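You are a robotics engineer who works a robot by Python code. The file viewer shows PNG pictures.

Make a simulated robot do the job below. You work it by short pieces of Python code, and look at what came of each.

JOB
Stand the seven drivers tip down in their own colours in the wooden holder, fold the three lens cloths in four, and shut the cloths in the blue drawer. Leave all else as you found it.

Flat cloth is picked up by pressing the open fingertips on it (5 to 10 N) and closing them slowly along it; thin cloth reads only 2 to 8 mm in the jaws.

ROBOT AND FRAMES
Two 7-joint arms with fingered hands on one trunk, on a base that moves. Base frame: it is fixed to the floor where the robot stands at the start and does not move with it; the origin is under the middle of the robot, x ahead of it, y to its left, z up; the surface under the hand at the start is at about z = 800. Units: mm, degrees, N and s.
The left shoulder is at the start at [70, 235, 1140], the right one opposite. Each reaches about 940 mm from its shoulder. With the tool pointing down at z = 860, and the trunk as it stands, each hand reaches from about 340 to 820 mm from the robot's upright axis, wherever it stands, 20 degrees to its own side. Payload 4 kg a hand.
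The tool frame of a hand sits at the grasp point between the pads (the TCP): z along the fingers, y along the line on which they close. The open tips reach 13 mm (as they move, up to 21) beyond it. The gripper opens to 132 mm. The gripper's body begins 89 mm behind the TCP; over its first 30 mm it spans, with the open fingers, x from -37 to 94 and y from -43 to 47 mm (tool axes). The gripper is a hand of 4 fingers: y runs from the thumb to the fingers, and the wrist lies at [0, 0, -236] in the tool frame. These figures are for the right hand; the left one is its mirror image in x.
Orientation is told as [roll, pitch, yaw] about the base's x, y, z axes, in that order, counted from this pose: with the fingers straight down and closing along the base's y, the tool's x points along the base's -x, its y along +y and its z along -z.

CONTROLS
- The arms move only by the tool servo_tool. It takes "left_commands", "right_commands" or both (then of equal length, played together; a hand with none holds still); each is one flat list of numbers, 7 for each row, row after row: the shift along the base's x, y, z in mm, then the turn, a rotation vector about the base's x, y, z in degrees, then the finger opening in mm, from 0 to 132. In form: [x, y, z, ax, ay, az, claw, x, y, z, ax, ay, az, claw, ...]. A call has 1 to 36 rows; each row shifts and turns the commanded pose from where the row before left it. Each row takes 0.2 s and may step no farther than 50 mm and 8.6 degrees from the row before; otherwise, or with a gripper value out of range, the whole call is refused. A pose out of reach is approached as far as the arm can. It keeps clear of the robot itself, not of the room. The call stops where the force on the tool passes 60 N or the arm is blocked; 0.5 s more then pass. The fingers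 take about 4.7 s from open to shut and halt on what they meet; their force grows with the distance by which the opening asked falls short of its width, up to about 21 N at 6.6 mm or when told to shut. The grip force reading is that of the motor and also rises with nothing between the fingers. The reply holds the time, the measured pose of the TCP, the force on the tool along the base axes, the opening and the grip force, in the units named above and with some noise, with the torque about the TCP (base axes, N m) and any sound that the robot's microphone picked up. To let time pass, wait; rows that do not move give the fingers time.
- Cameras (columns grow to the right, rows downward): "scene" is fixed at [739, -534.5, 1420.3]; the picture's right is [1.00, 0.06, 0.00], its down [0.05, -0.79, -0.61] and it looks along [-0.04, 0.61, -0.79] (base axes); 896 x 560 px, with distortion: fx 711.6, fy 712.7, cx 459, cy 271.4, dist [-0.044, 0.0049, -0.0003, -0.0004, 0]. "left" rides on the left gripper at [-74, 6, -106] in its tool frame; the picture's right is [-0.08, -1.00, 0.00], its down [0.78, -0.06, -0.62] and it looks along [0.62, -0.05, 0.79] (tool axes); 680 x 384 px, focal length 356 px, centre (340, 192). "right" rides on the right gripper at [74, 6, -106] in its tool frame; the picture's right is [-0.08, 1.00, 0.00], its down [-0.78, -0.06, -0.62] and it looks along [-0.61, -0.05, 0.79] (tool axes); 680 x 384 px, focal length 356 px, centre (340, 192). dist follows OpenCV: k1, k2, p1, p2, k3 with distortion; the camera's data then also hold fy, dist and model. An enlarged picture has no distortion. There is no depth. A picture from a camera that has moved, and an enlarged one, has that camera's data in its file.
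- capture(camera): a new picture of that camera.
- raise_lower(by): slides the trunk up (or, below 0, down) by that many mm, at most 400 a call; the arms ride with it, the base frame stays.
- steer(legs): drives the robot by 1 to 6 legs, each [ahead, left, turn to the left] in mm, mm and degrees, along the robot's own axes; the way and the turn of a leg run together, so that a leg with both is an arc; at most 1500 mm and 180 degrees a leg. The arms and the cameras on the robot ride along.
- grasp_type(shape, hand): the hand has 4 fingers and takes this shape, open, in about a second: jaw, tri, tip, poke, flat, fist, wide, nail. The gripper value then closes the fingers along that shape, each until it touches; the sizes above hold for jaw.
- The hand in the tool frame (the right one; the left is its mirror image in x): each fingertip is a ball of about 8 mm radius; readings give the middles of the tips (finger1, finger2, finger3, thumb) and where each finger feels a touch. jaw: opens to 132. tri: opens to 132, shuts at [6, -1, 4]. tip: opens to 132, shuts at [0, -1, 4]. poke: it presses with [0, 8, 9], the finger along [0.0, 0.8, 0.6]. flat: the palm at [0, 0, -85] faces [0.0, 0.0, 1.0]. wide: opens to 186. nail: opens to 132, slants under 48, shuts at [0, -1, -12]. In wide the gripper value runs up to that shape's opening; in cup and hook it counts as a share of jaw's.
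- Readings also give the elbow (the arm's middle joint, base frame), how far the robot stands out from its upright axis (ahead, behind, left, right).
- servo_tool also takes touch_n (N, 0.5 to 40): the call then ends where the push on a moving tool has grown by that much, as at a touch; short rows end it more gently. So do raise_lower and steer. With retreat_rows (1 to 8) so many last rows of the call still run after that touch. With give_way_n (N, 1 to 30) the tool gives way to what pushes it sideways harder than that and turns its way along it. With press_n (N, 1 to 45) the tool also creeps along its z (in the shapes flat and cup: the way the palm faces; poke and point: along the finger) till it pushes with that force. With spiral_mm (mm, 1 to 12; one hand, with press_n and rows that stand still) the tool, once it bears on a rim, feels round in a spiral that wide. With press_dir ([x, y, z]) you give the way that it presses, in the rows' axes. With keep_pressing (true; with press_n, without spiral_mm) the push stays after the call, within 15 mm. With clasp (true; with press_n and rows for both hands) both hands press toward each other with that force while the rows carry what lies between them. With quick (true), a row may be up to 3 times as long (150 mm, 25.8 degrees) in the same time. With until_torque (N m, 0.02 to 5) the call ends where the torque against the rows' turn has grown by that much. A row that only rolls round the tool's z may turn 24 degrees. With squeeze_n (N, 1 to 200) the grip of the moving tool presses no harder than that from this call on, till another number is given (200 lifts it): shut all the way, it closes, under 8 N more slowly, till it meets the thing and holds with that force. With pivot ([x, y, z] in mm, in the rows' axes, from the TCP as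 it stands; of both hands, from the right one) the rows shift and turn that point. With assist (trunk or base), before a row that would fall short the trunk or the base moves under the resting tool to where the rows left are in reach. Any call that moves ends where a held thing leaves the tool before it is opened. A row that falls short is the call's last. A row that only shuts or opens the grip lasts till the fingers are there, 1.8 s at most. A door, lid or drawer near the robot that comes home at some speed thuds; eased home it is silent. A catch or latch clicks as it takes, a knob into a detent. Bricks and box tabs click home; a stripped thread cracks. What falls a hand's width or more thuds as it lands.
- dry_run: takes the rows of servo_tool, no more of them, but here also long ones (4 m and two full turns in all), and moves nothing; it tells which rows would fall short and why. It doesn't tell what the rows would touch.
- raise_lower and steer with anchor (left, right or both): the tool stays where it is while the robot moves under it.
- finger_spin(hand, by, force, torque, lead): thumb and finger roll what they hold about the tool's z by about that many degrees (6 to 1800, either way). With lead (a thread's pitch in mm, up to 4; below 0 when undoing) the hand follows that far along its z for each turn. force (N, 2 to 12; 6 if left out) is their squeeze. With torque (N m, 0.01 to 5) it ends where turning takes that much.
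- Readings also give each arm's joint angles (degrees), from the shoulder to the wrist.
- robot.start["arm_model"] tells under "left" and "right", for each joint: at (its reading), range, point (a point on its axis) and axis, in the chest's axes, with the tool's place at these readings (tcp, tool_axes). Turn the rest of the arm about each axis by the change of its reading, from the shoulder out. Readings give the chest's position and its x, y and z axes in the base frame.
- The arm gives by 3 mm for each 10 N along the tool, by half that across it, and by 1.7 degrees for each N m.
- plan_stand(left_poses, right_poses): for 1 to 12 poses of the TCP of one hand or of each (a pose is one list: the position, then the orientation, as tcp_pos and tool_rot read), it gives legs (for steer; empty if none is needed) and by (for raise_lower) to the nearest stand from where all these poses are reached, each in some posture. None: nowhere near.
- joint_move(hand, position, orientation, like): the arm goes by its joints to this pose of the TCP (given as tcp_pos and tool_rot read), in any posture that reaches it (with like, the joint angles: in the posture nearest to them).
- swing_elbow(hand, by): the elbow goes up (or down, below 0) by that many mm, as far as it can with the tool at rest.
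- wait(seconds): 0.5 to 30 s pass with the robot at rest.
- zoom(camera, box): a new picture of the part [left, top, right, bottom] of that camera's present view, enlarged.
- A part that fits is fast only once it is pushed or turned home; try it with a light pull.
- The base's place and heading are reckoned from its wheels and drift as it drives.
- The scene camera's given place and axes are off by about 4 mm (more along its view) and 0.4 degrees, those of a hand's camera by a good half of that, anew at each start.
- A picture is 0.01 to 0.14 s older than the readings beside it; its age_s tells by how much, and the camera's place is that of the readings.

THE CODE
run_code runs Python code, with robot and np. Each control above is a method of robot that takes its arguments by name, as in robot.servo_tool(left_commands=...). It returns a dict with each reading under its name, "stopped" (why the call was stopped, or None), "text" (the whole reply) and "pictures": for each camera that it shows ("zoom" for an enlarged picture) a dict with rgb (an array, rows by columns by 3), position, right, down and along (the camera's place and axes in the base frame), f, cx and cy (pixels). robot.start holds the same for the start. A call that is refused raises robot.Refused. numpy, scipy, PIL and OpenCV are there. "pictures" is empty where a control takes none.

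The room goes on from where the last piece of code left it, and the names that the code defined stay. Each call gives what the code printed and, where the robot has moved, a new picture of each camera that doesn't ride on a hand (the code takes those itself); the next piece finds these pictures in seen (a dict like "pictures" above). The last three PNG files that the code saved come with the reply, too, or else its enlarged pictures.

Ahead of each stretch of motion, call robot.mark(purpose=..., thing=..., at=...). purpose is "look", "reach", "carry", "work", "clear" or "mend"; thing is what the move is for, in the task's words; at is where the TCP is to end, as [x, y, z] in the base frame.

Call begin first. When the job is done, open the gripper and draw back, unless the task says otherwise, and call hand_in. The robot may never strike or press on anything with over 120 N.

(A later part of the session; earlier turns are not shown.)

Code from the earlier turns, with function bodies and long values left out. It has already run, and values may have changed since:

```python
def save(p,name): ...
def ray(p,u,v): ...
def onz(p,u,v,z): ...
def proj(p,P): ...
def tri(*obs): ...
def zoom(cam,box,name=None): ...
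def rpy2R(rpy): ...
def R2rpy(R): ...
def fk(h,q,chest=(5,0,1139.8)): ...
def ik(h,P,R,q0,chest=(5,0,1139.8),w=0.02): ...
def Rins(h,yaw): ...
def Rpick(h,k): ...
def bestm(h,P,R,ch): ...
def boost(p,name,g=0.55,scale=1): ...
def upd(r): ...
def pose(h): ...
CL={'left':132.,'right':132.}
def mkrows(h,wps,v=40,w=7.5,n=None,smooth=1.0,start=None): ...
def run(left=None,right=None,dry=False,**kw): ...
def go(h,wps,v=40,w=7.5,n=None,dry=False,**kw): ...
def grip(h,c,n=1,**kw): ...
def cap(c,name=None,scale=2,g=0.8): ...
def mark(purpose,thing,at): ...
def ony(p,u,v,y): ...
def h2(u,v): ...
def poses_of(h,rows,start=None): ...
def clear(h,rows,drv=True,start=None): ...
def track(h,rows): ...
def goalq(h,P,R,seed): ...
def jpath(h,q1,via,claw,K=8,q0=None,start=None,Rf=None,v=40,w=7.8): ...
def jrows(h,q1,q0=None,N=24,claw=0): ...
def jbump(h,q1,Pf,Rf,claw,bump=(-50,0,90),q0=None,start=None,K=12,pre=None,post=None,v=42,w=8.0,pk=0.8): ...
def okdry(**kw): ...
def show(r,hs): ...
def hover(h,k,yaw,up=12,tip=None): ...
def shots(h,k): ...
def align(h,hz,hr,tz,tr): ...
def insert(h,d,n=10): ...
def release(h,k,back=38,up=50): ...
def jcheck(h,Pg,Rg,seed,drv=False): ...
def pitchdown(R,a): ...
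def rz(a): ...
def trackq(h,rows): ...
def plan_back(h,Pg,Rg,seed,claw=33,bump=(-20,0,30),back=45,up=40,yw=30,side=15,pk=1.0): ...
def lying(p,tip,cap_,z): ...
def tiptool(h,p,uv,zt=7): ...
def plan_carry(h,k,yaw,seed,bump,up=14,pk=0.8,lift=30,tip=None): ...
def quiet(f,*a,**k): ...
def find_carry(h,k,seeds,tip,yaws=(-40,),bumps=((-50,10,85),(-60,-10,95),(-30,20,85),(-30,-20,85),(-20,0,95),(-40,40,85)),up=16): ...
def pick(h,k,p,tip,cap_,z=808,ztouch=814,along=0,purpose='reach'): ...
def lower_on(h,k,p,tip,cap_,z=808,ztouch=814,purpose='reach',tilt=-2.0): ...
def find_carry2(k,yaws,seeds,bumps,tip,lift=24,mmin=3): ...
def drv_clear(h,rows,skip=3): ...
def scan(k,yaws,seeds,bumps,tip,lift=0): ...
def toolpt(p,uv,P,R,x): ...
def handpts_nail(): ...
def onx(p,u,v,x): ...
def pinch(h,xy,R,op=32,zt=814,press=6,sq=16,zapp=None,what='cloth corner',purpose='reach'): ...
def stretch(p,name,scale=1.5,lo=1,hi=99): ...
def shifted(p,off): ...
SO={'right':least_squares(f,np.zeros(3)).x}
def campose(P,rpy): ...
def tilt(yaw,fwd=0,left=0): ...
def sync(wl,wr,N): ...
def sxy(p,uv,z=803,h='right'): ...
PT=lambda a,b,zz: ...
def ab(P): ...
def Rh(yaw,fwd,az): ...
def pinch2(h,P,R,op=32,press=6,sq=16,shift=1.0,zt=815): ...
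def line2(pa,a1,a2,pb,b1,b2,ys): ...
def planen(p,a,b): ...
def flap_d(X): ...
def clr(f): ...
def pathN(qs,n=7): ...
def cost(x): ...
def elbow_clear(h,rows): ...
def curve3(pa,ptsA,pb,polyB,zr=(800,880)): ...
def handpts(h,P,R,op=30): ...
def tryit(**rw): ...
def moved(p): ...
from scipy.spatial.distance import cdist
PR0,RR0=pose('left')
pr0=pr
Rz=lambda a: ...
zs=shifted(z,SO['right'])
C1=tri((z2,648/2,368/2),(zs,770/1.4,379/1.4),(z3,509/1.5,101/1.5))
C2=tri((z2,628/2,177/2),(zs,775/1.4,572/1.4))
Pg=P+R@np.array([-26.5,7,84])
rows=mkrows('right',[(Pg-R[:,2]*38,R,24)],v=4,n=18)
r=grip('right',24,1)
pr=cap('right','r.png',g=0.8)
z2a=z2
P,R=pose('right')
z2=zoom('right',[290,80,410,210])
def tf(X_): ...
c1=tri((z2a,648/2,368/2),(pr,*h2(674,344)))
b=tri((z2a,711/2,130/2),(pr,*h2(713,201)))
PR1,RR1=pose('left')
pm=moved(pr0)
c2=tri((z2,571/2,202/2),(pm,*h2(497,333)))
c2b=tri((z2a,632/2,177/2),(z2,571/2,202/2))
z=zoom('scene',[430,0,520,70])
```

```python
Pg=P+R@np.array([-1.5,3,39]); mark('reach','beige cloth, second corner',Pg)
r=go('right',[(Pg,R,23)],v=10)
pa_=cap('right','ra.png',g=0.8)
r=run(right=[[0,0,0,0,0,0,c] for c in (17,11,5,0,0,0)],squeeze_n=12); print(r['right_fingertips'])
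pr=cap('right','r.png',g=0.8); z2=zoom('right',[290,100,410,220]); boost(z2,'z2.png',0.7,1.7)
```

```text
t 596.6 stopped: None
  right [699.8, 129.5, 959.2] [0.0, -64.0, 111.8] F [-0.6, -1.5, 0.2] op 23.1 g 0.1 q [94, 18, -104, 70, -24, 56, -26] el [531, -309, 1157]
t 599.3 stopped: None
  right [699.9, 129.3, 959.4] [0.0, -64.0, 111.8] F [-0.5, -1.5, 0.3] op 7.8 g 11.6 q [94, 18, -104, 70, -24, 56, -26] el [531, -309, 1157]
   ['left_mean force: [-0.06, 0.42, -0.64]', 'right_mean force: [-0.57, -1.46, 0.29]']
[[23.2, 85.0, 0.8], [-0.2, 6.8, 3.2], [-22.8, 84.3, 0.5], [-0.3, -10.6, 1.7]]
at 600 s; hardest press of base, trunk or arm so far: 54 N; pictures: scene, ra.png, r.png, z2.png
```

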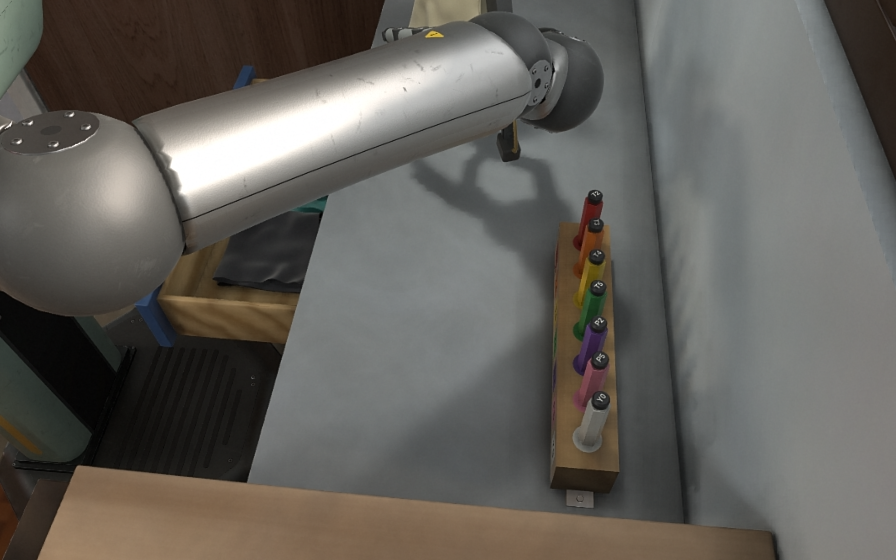

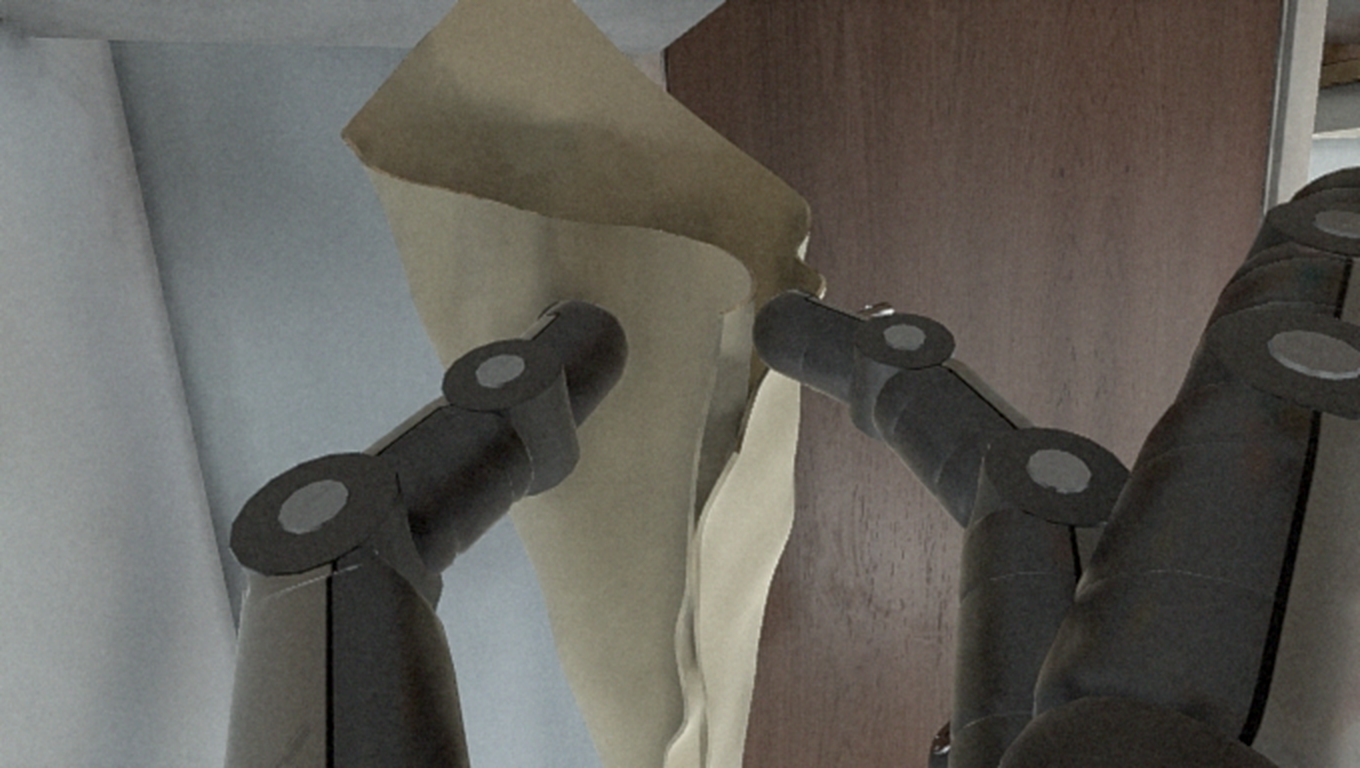

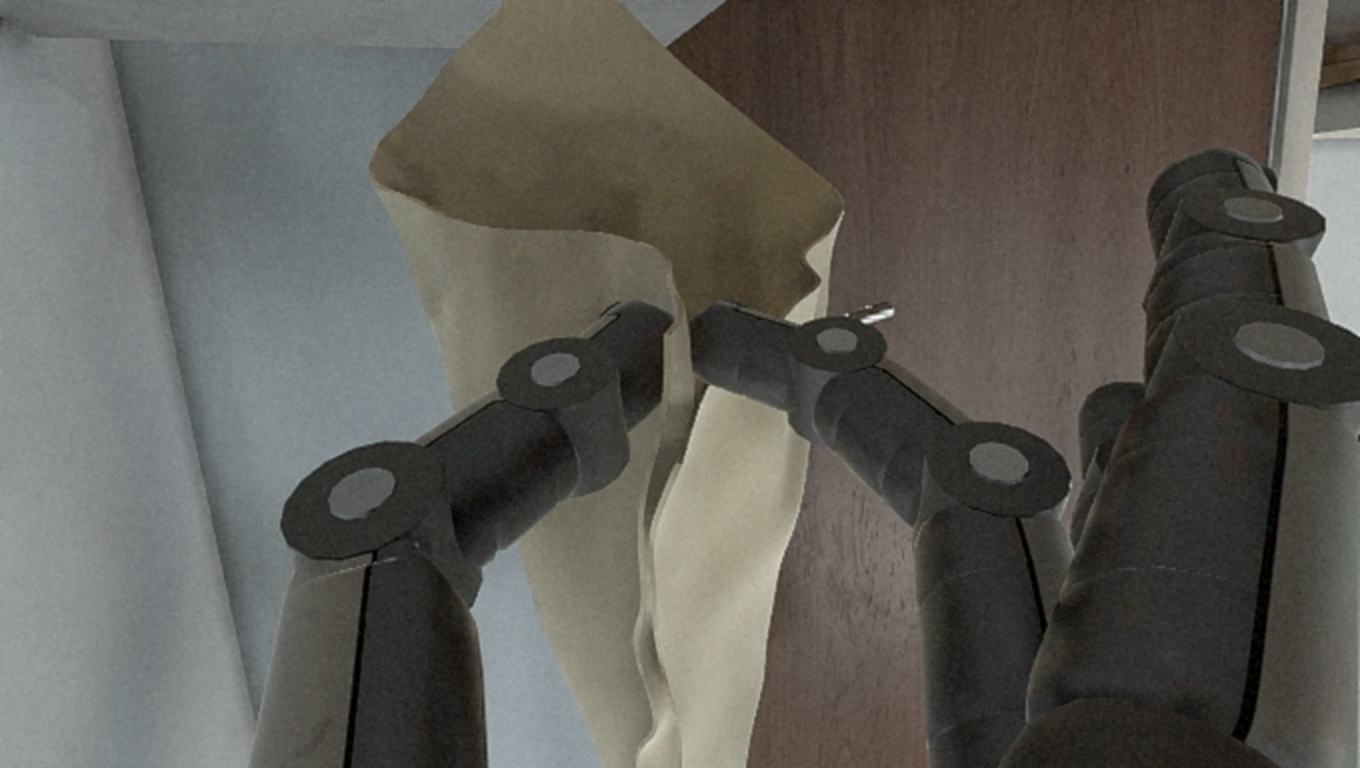

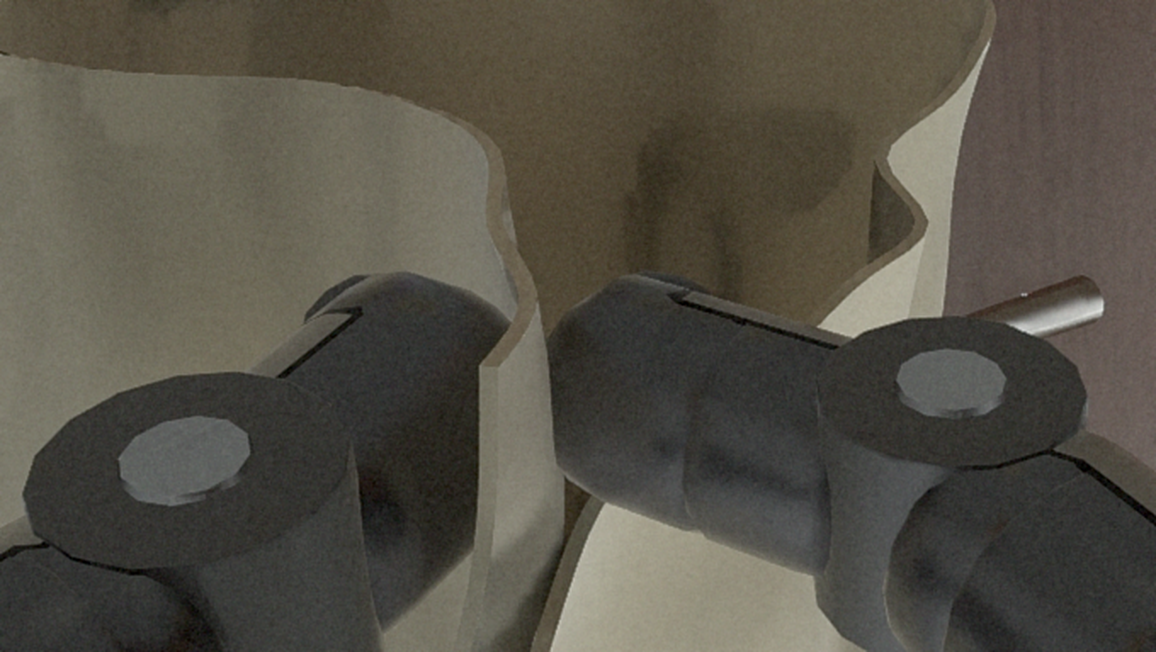

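```python
Pl,Rl=pose('left')
wl=[([692,184,1165],Rl,0),([697,185,1135],Rz(5)@Rl,0),([702,178,1095],Rz(12)@Rl,0)]
wr=[([708,65,1005],Rz(14)@tilt(90,5,46),0),([718,10,1085],Rz(6)@tilt(90,14,22),0),([728,-12,1162],Rh(90,24,0),0)]
rw=sync(wl,wr,18); t=tryit(**rw); print(t); c=min(elbow_clear('left',rw['left']),elbow_clear('right',rw['right']))
pa=poses_of('left',rw['left']); pb=poses_of('right',rw['right'])
print([int(np.linalg.norm(a[0]-b[0])) for a,b in zip(pa,pb)]); print([int(cdist(handpts('left',*a,0),handpts('right',*b,0)).min()) for a,b in zip(pa,pb)])
drv=np.array([[835,y,921] for y in (-44,-81,-118)]); print([int(cdist(handpts('right',*b,0),drv).min()) for b in pb])
```

```text
left max step 8.1 1.3
right max step 19.3 5.2
OK
elbow: flap 717 left wall 108 q end [ 147.   37. -133.  100.  -49.   40. -154.] [ 367.  435. 1372.]
elbow: flap 120 left wall 773 q end [ 145.    5. -119.   81.  -69.   35.  -16.] [ 404. -230. 1416.]
[225, 222, 217, 212, 206, 201, 196, 191, 187, 184, 183, 183, 184, 187, 191, 196, 200, 203]
[150, 148, 145, 142, 140, 140, 140, 142, 140, 134, 130, 124, 117, 112, 109, 109, 107, 106]
[71, 74, 83, 92, 103, 117, 134, 155, 167, 173, 182, 192, 203, 215, 228, 241, 251, 256]
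at 600 s; hardest press of base, trunk or arm so far: 54 N; pictures: scene
```

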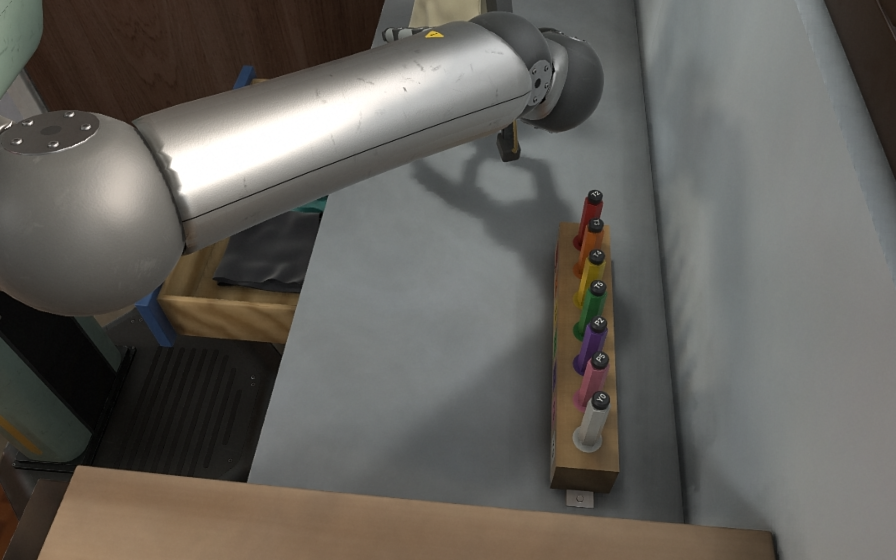

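```python
wl=[([692,182,1163],Rl,0),([697,178,1133],Rz(5)@Rl,0),([704,166,1098],Rz(12)@Rl,0)]
rw=sync(wl,wr,18); t=tryit(**rw); print(t)
if t=='OK':
    mark('carry','beige cloth, take it up with the right hand',wr[-1][0]); r=run(**rw); robot.wait(seconds=0.5)
    pl=cap('left','l.png',g=0.8); pr=cap('right','r.png',g=0.8)
```

```text
left max step 7.3 1.3
right max step 19.3 5.2
OK
t 604.0 stopped: None
  left [703.6, 166.9, 1097.6] [-5.7, -23.6, -42.7] F [-0.2, 0.1, -0.1] op 0.0 g 14.3 q [145, 38, -127, 100, -54, 38, -154] el [376, 437, 1363]
  right [728.5, -11.5, 1161.9] [-23.8, 0.3, 90.3] F [-0.2, -0.5, 0.1] op 7.5 g 12.3 q [145, 5, -118, 81, -70, 35, -16] el [402, -231, 1417]
at 606 s; hardest press of base, trunk or arm so far: 54 N; pictures: scene, l.png, r.png
```

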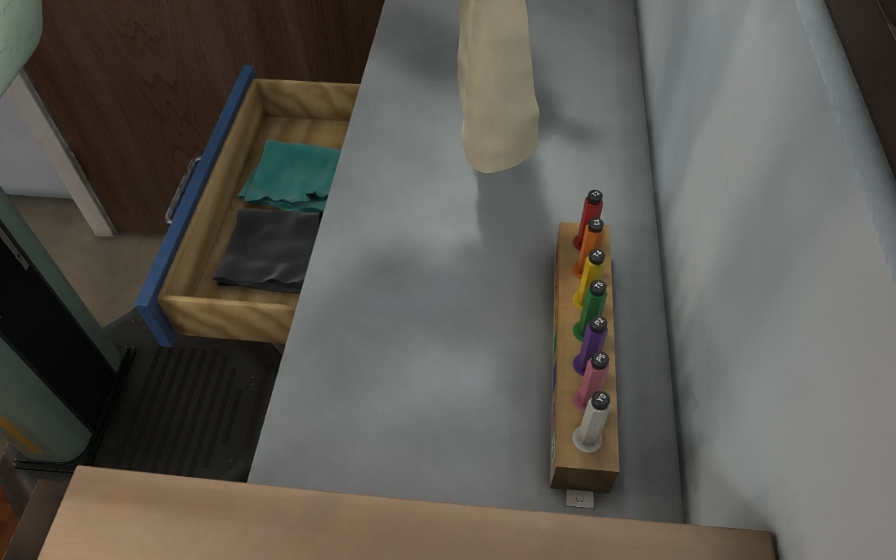

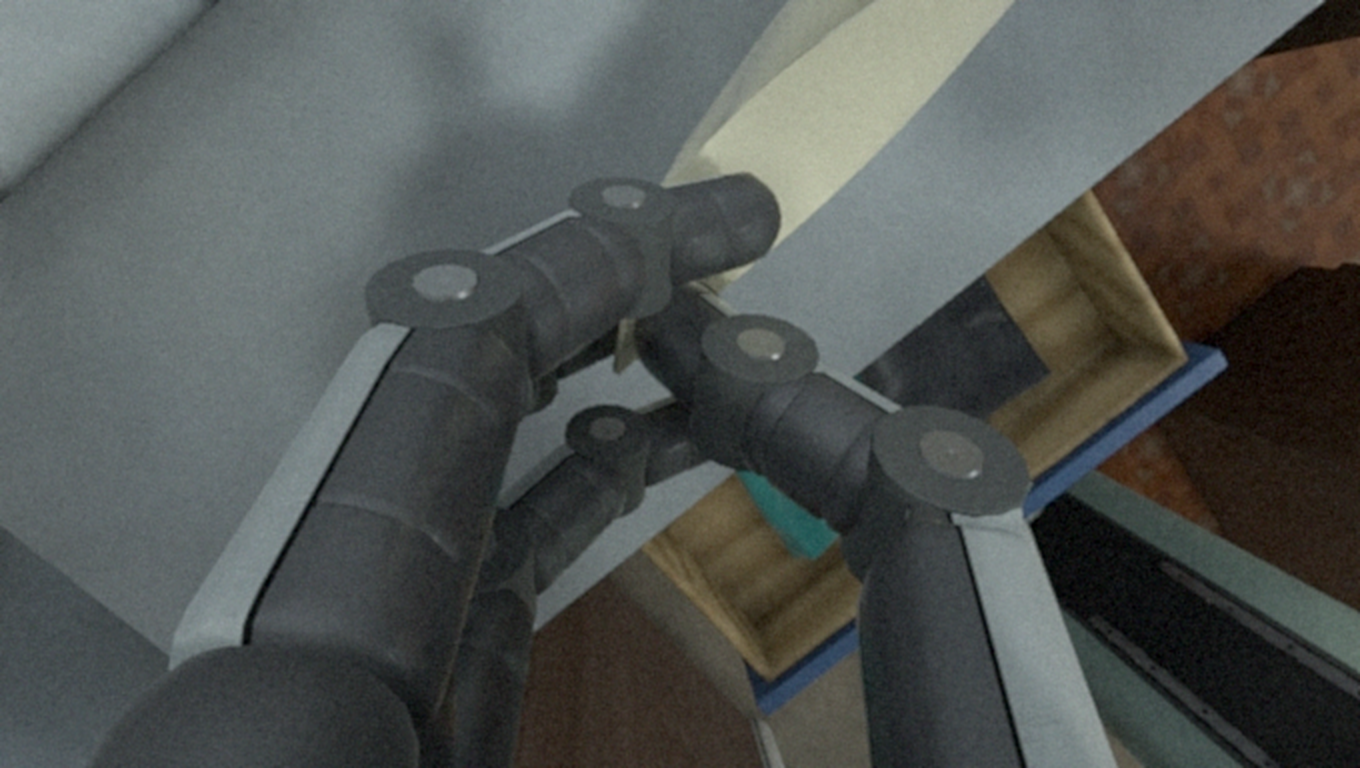

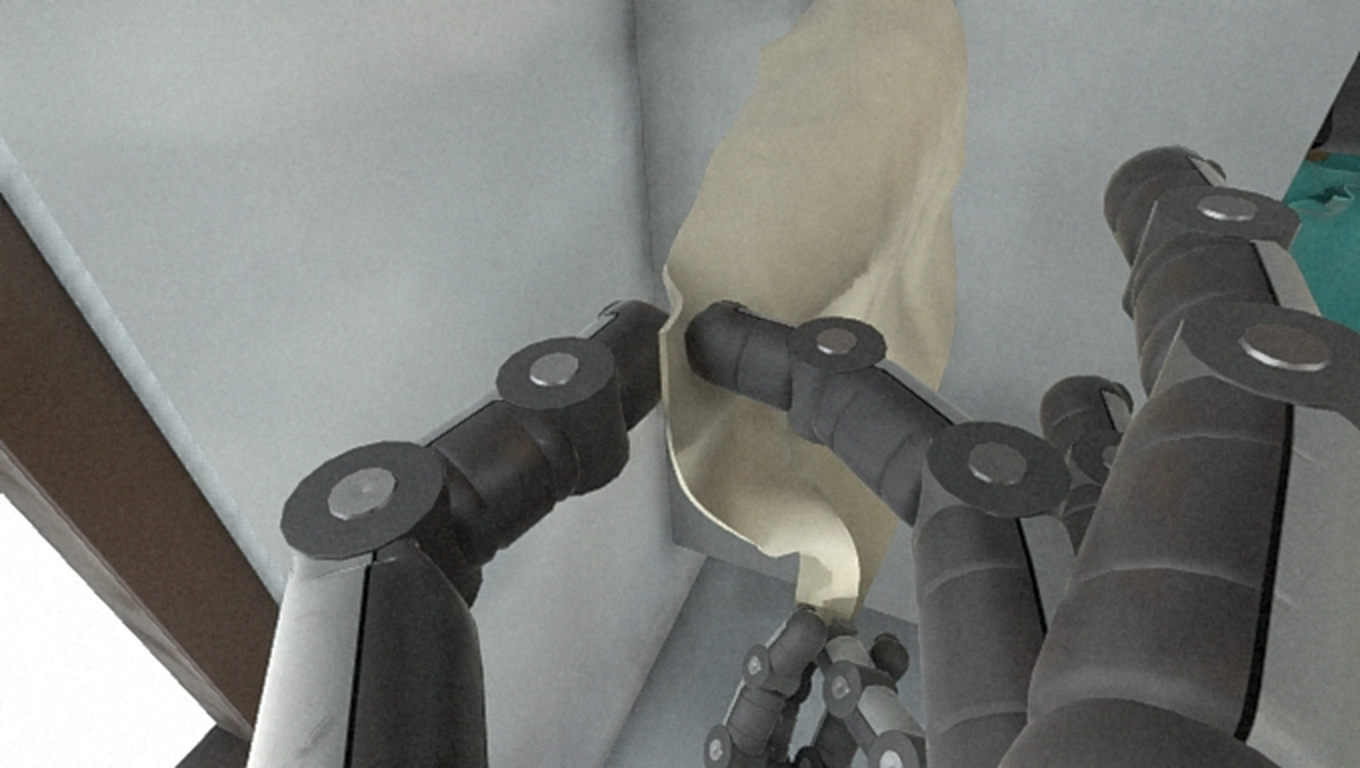

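```python
Pl,Rl=pose('left')
mark('clear','beige cloth, let go of the wound corner',Pl+[0,25,0])
r=run(left=[[0,0,0,0,0,0,8],[0,2,0,0,0,0,16],[0,5,0,0,0,0,22]])
w=[([704,200,1085],Rz(25)@Rl,26),([712,195,1030],tilt(30,12,-25),28),([720,150,975],tilt(90,0,-52),30)]
rows=mkrows('left',w,v=30,w=7.5); t=tryit(left=rows); print(t,len(rows)); c=elbow_clear('left',rows)
if t=='OK' and c>20:
    mark('reach','beige cloth, second corner',w[-1][0]); r=run(left=rows)
    pl=cap('left','l.png',g=0.8); pr=cap('right','r.png',g=0.8)
```

```text
t 608.3 stopped: None
  left [703.2, 172.9, 1097.8] [-5.7, -23.6, -42.7] F [-0.2, 0.0, -0.2] op 21.6 g 0.0 q [145, 39, -128, 100, -55, 39, -155] el [374, 440, 1362]
OK 22
elbow: flap 725 left wall 46 q end [ 103.   52. -103.   88.  -46.   46.  -33.] [ 427.  497. 1187.]
t 613.4 stopped: None
  left [721.0, 150.0, 975.2] [0.2, 52.0, 89.9] F [-0.4, 0.2, -0.5] op 28.1 g 0.1 q [102, 53, -100, 89, -48, 45, -34] el [427, 498, 1182]
at 615 s; hardest press of base, trunk or arm so far: 54 N; pictures: scene, l.png, r.png
```

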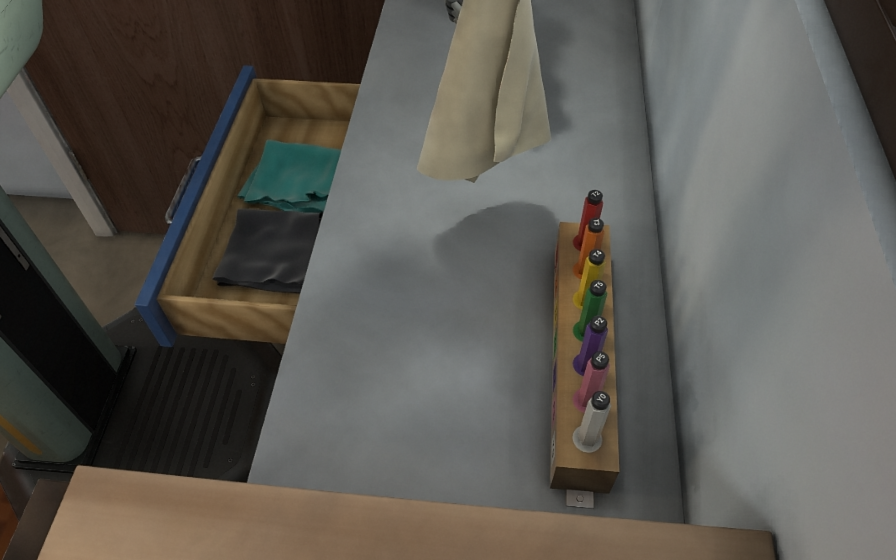

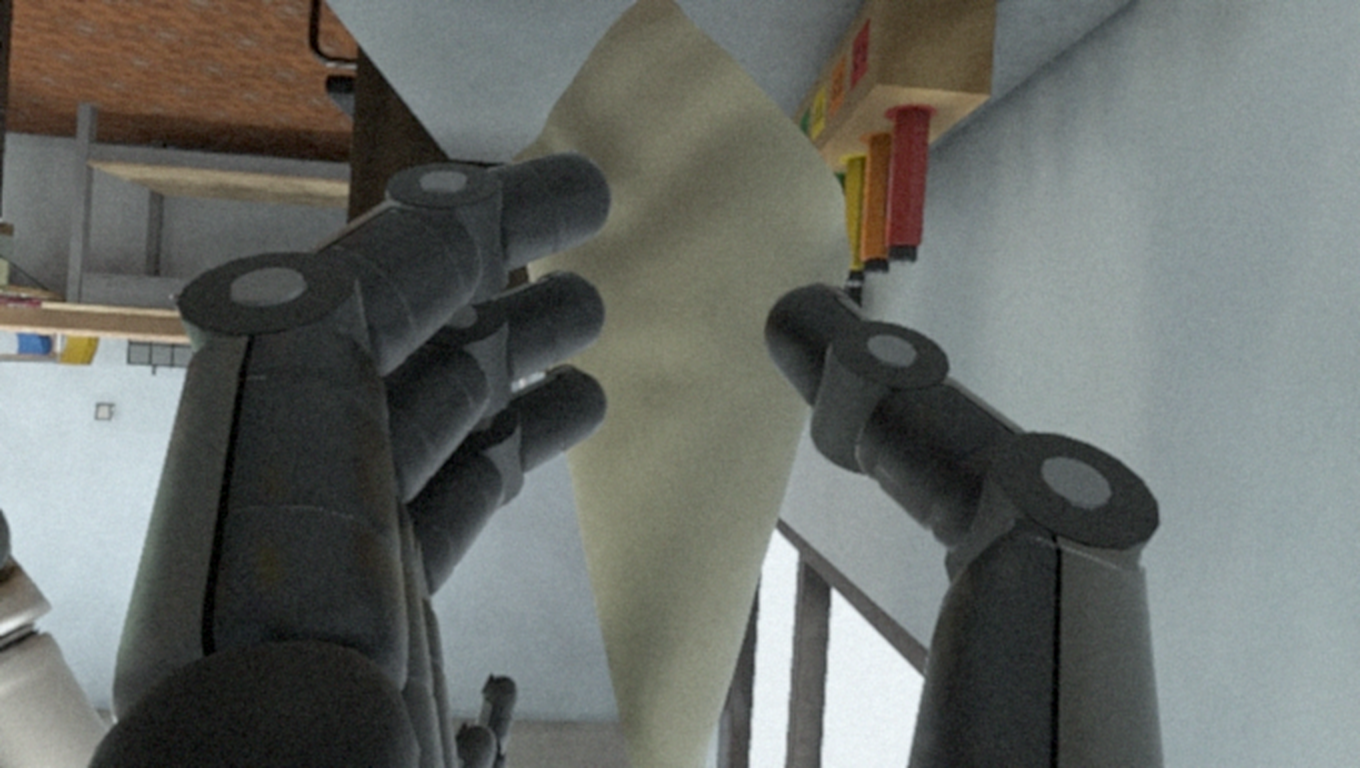

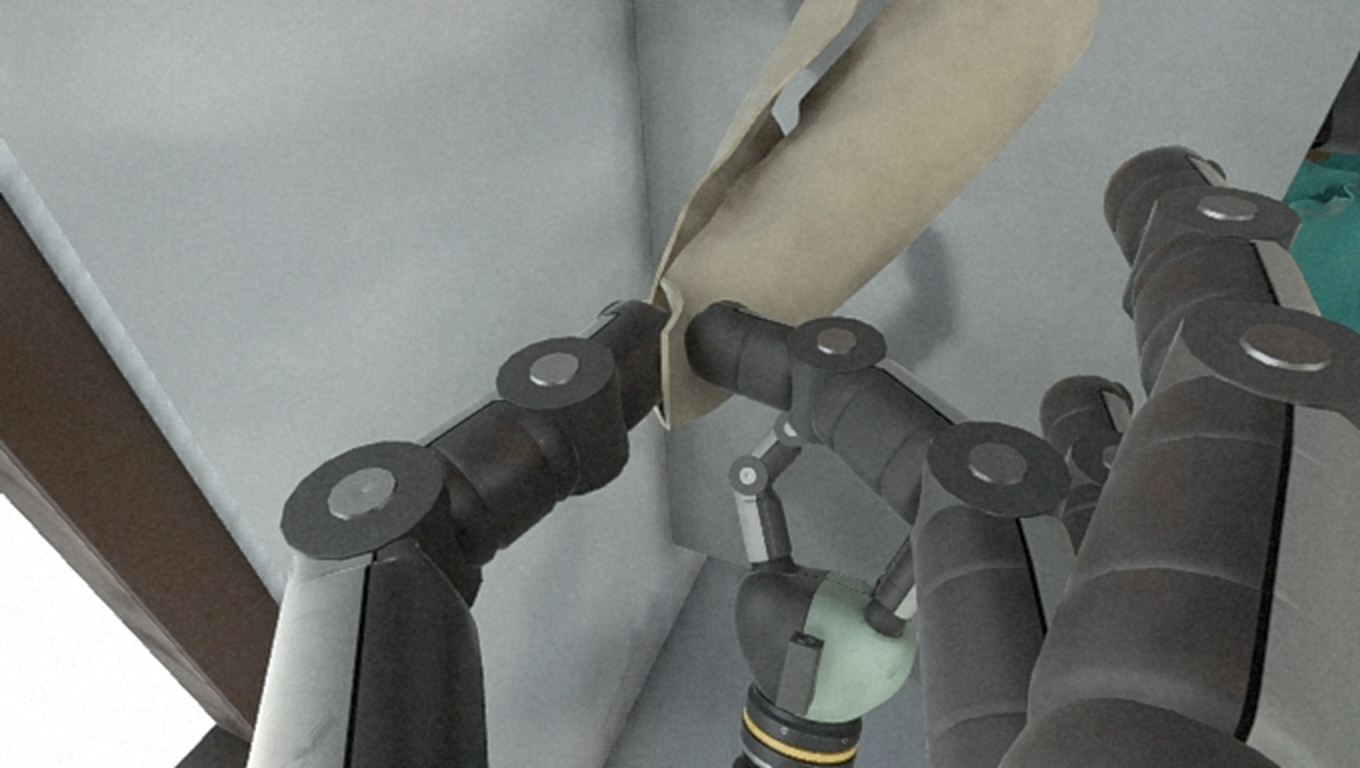

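```python
z=zoom('scene',[400,40,570,200]); boost(z,'z.png',0.9,1.5); z2=zoom('right',[310,0,480,130]); boost(z2,'z2.png',0.9,1.5)
zs=shifted(z,SO['right']); Pr=pose('right')[0]; ps=shifted(seen['scene'],SO['right'])
o,d=ray(ps,495,162); print([((o+d*t).round(0).tolist(),int(np.linalg.norm(o+d*t-Pr)),(proj(pr,o+d*t)*2).round(0).tolist()) for t in (640,660,680,700,720)])
print(tri((ps,550,138),(pl,*h2(845,215))), tri((ps,473,182),(pl,*h2(660,-15))))
print(robot.start['arm_model']['right']['range'])
```

```text
[([733.0, -73.0, 978.0], 194, [894.0, -150.0]), ([733.0, -59.0, 964.0], 203, [896.0, -99.0]), ([733.0, -44.0, 950.0], 214, [899.0, -55.0]), ([733.0, -30.0, 936.0], 226, [901.0, -17.0]), ([733.0, -15.0, 922.0], 239, [902.0, 16.0])]
(array([785.48,  26.17, 918.74]), [3.78, 3.78]) (array([710.24,  32.64, 844.68]), [0.32, 0.32])
[[-66.0, 170.0], [-23.0, 147.0], [-147.0, 147.0], [2.0, 144.0], [-84.0, 84.0], [-115.0, 115.0], [-172.0, 172.0]]
at 615 s; hardest press of base, trunk or arm so far: 54 N; pictures: z.png, z2.png
```

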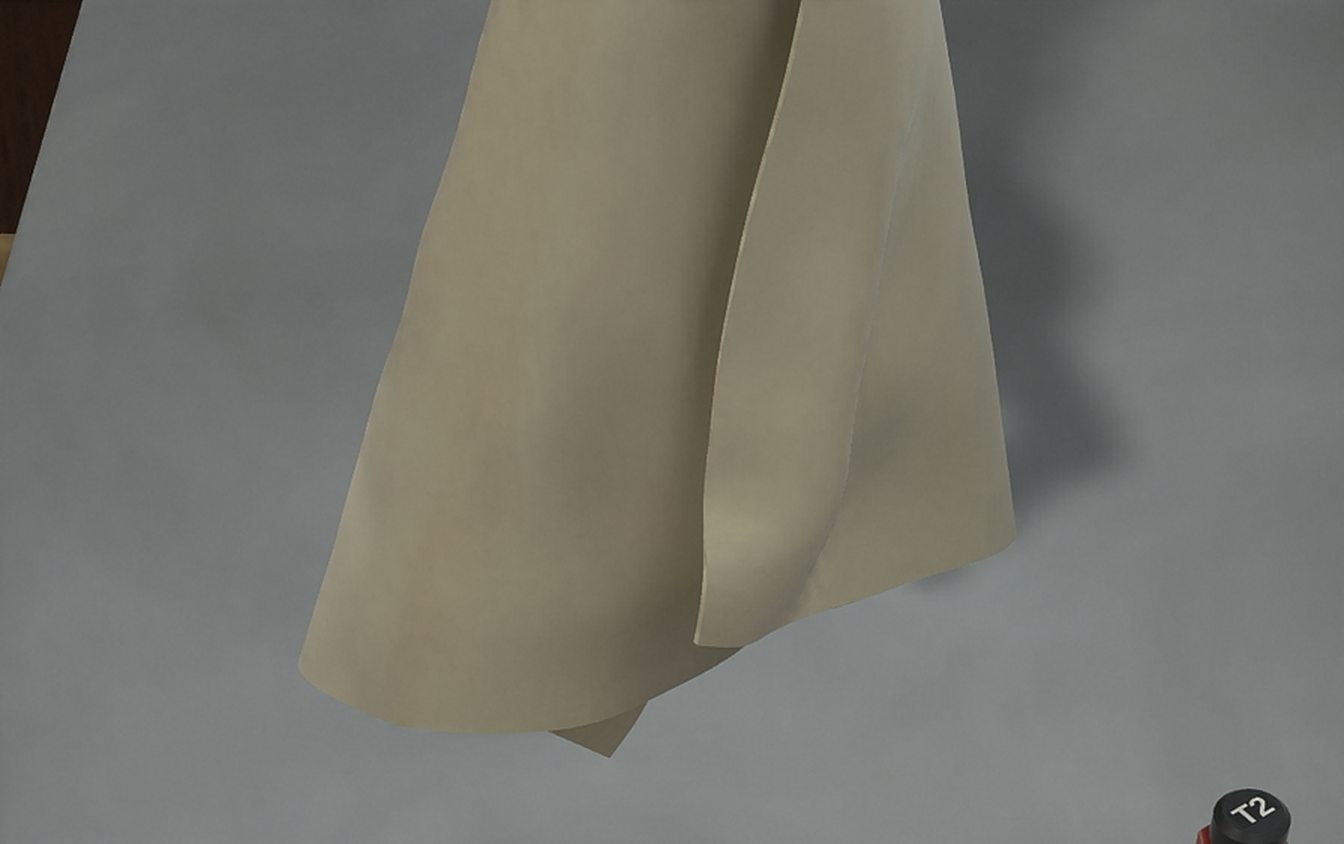

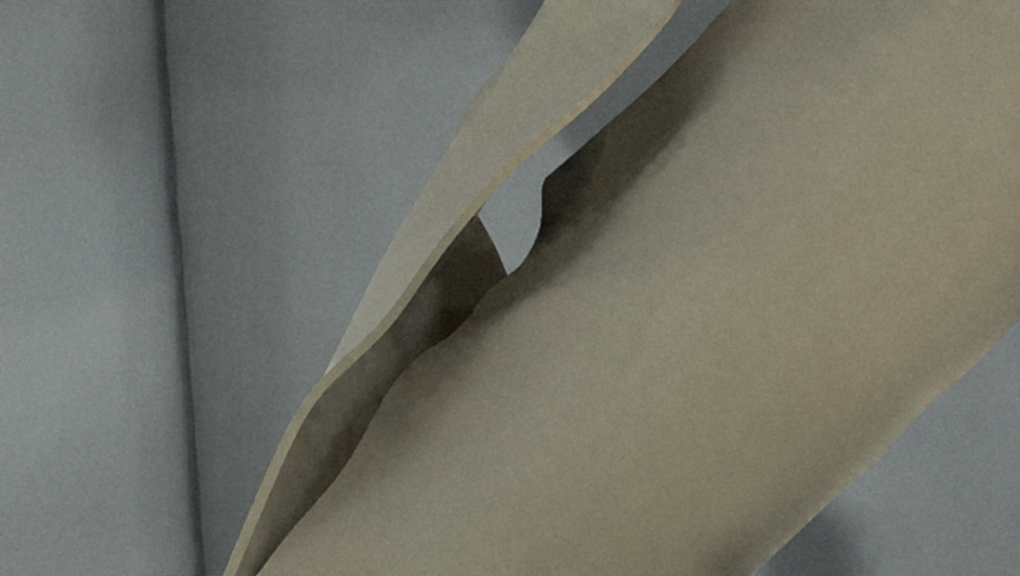

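```python
PR0,RR0=pose('right'); zs0=zs
def test(yawR,fw,Pend,azL,PL):
    wr=[(PR0+(np.array(Pend)-PR0)*k/3,tilt(90+(yawR-90)*k/3,24+(fw-24)*k/3),0) for k in (1,2,3)]
    P0=pose('left')[0]
    wl=[(P0+(np.array(PL)-P0)*k/3,Rz(azL*k/3)@tilt(90,0,-52-8*k/3),30) for k in (1,2,3)]
    rw=sync(wl,wr,27); print(tryit(**rw)); c=min(elbow_clear('left',rw['left']),elbow_clear('right',rw['right']))
    pa=poses_of('left',rw['left']); pb=poses_of('right',rw['right']); print(min(cdist(handpts('left',*a,30),handpts('right',*b,0)).min() for a,b in zip(pa,pb)))
    return rw
rw=test(268,8,[625,10,1165],-42,[690,110,978])
rw2=test(268,0,[600,20,1165],-45,[665,120,978])
```

```text
left max step 2.0 1.7
right max step 4.2 7.1
OK
elbow: flap 656 left wall 48 q end [ 109.   19. -136.   57.  -38.   96.  -64.] [ 516.  339. 1229.]
elbow: flap 279 left wall 722 q end [ 166.   -5. -143.   92.  -24.   66. -163.] [ 300. -179. 1467.]
164.06586140217334
left max step 2.5 1.8
right max step 5.2 7.1
OK
elbow: flap 663 left wall 48 q end [ 112.   21. -137.   64.  -40.   96.  -69.] [ 508.  349. 1242.]
elbow: flap 279 left wall 719 q end [ 164.   -5. -142.   89.  -20.   74. -160.] [ 309. -176. 1463.]
162.17062176234745
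at 615 s; hardest press of base, trunk or arm so far: 54 N; pictures: scene
```

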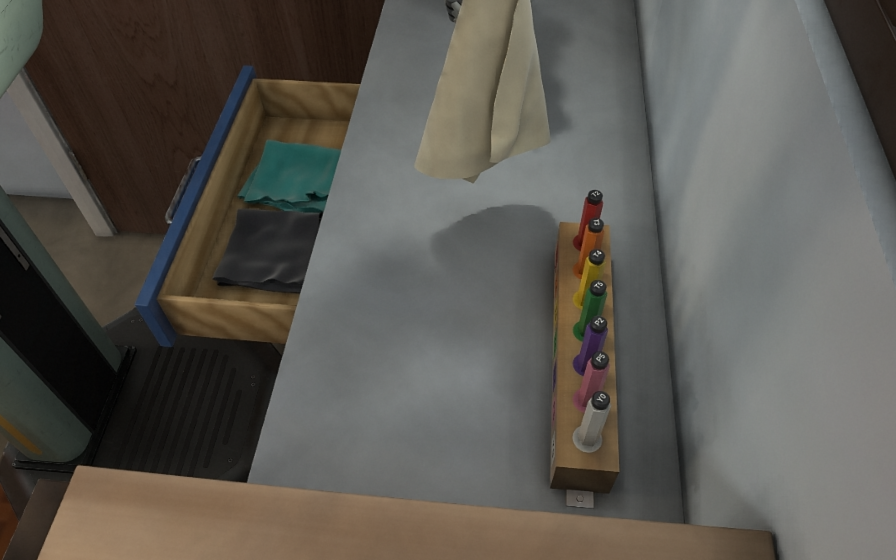

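```python
mark('reach','beige cloth, second corner',[665,120,978]); r=run(**rw2); robot.wait(seconds=1.5)
pl=cap('left','l.png',g=0.8); pr=cap('right','r.png',g=0.8)
```

```text
t 621.4 stopped: None
  left [665.2, 119.1, 977.8] [-0.5, 60.0, 44.8] F [-0.8, -0.1, -0.3] op 28.3 g 0.1 q [113, 23, -136, 66, -40, 94, -68] el [506, 356, 1245]
  right [599.4, 17.8, 1164.1] [-0.4, 0.1, -92.4] F [-0.2, -0.2, 0.0] op 7.5 g 12.2 q [161, -3, -135, 88, -40, 73, -173] el [324, -189, 1458]
at 624 s; hardest press of base, trunk or arm so far: 54 N; pictures: scene, l.png, r.png
```

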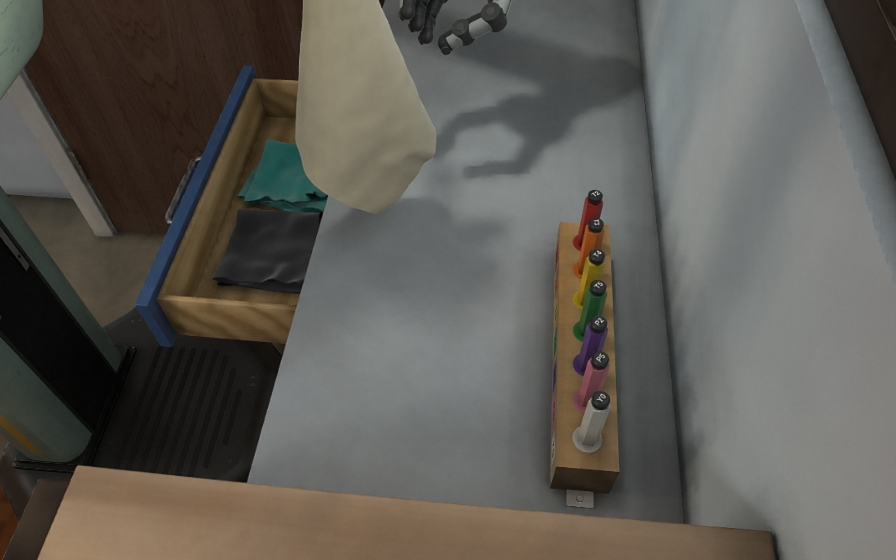

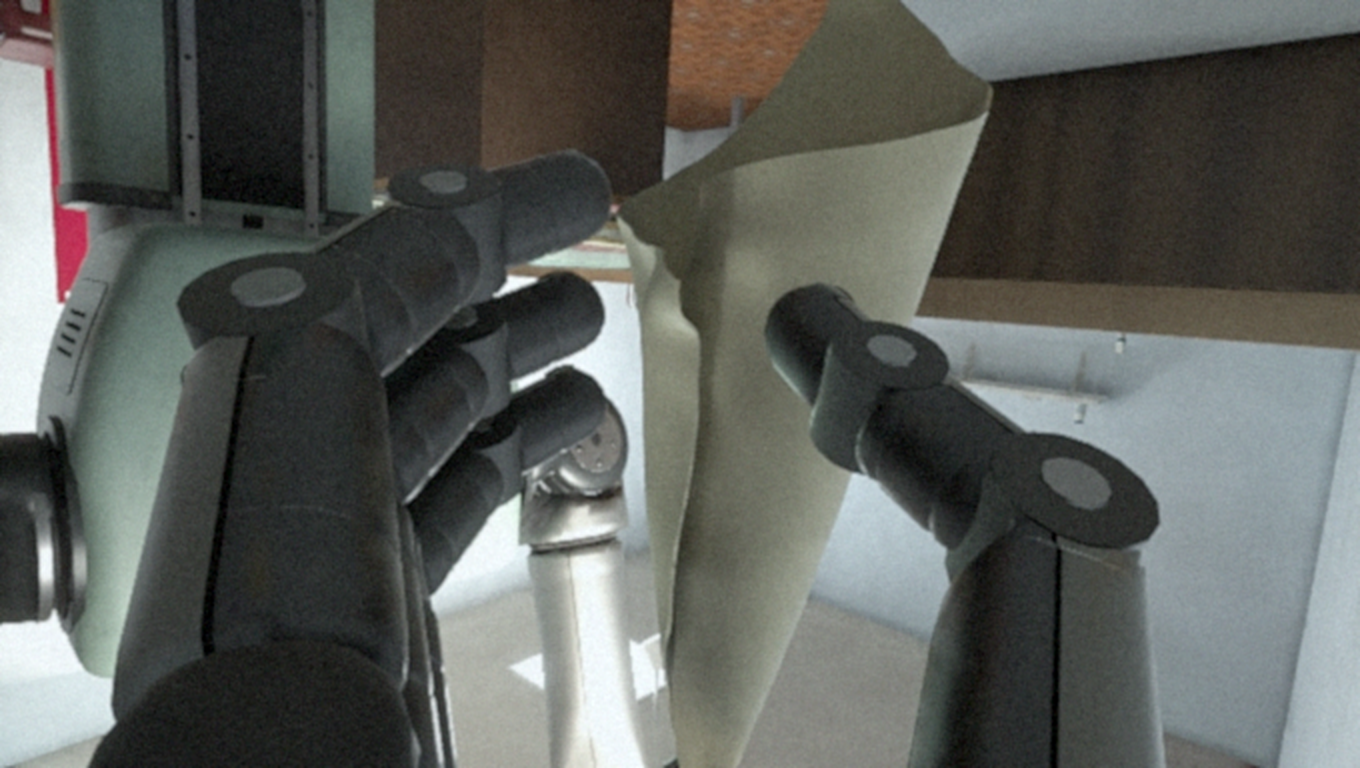

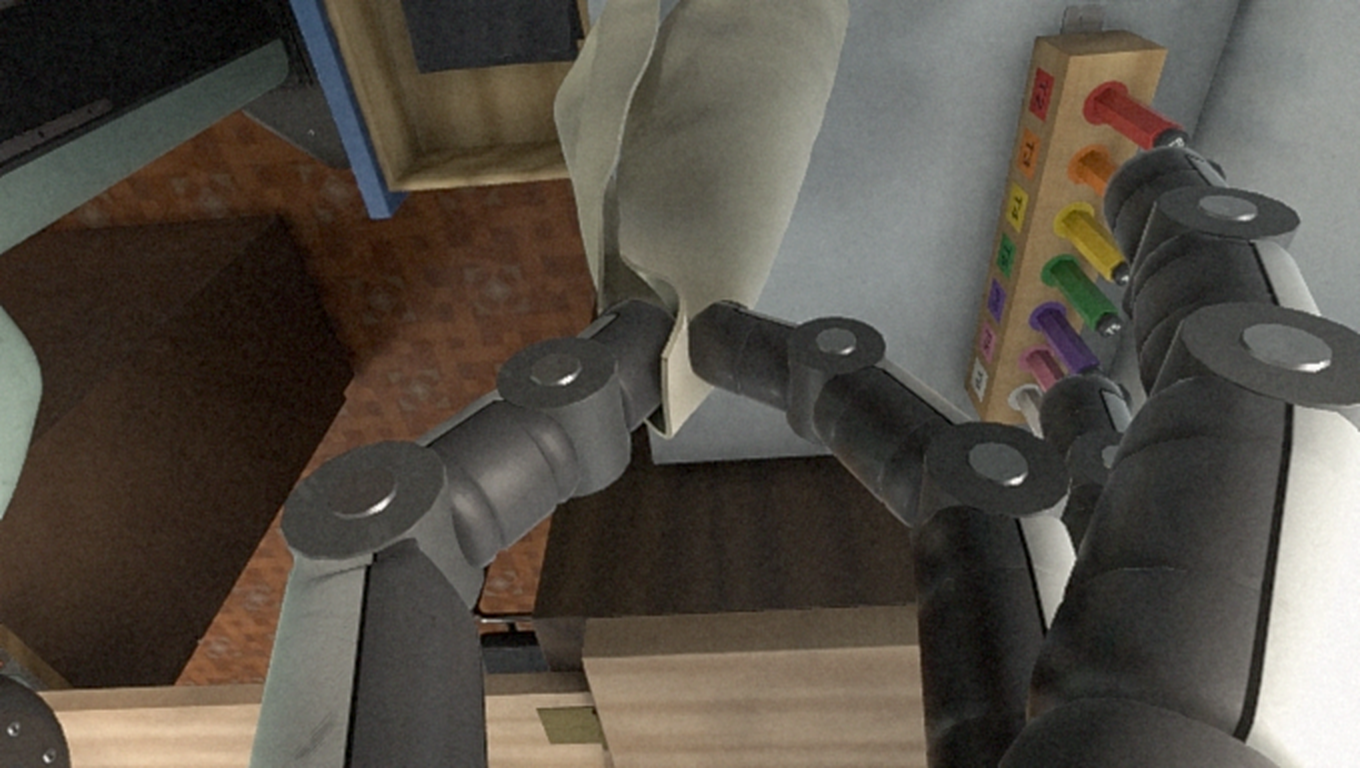

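```python
z2=zoom('left',[290,90,420,230]); boost(z2,'z2.png',0.8,1.8); P,R=pose('left'); Pr=pose('right')[0]
polyR=[h2(*q) for q in ((662,-40),(660,5),(650,55),(632,100),(618,160),(607,200))]
for uv in ((698,335),(697,420),(690,490),(677,570)):
    o,d=ray(pl,*h2(*uv)); dense=np.vstack([np.linspace(a,b,30) for a,b in zip(polyR[:-1],polyR[1:])])
    e,t_=min((np.linalg.norm(dense-proj(pr,o+d*t),axis=1).min(),t) for t in np.arange(150,300,0.5)); X_=o+d*t_
    print(uv,round(e,1),X_.round(1),(proj(pr,X_)*2).round(0),tf(X_),int(np.linalg.norm(X_-Pr)))
PR1,RR1=pose('right'); dR=Rz(177.5); pm=moved(zs0); print(tri((pm,696/1.5,644/1.5),(pl,*h2(698,335))))
```

```text
(698, 335) 0.2 [588.2  26.7 984.1] [649.  56.] [ 65.3 -10.4 100.6] 180
(697, 420) 0.2 [ 580.5   15.1 1017. ] [628. 118.] [100.6 -13.3  96.1] 148
(690, 490) 0.2 [ 581.    17.  1043.7] [623. 139.] [122.9 -12.4  81.2] 121
(677, 570) 0.3 [ 583.5   24.3 1072.8] [620. 148.] [144.7  -9.2  60.6] 92
(array([609.07,  64.39, 975.62]), [10.56, 10.56])
at 624 s; hardest press of base, trunk or arm so far: 54 N; pictures: z2.png
```

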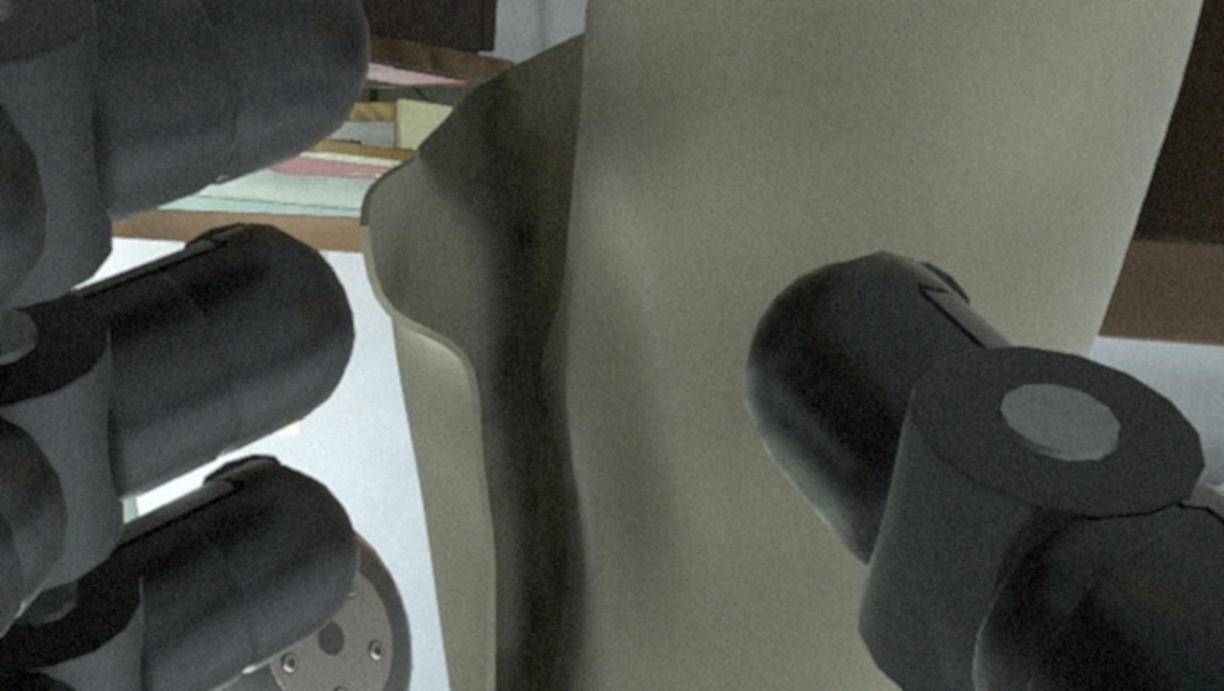

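```python
pl=cap('left','l.png',g=0.8); pr=cap('right'); z3=zoom('right',[230,0,440,160]); boost(z3,'z3.png',0.8,1.8); z2=zoom('left',[270,90,400,230]); boost(z2,'z2.png',0.7,1.8)
```

```text
at 624 s; hardest press of base, trunk or arm so far: 54 N; pictures: l.png, z3.png, z2.png
```

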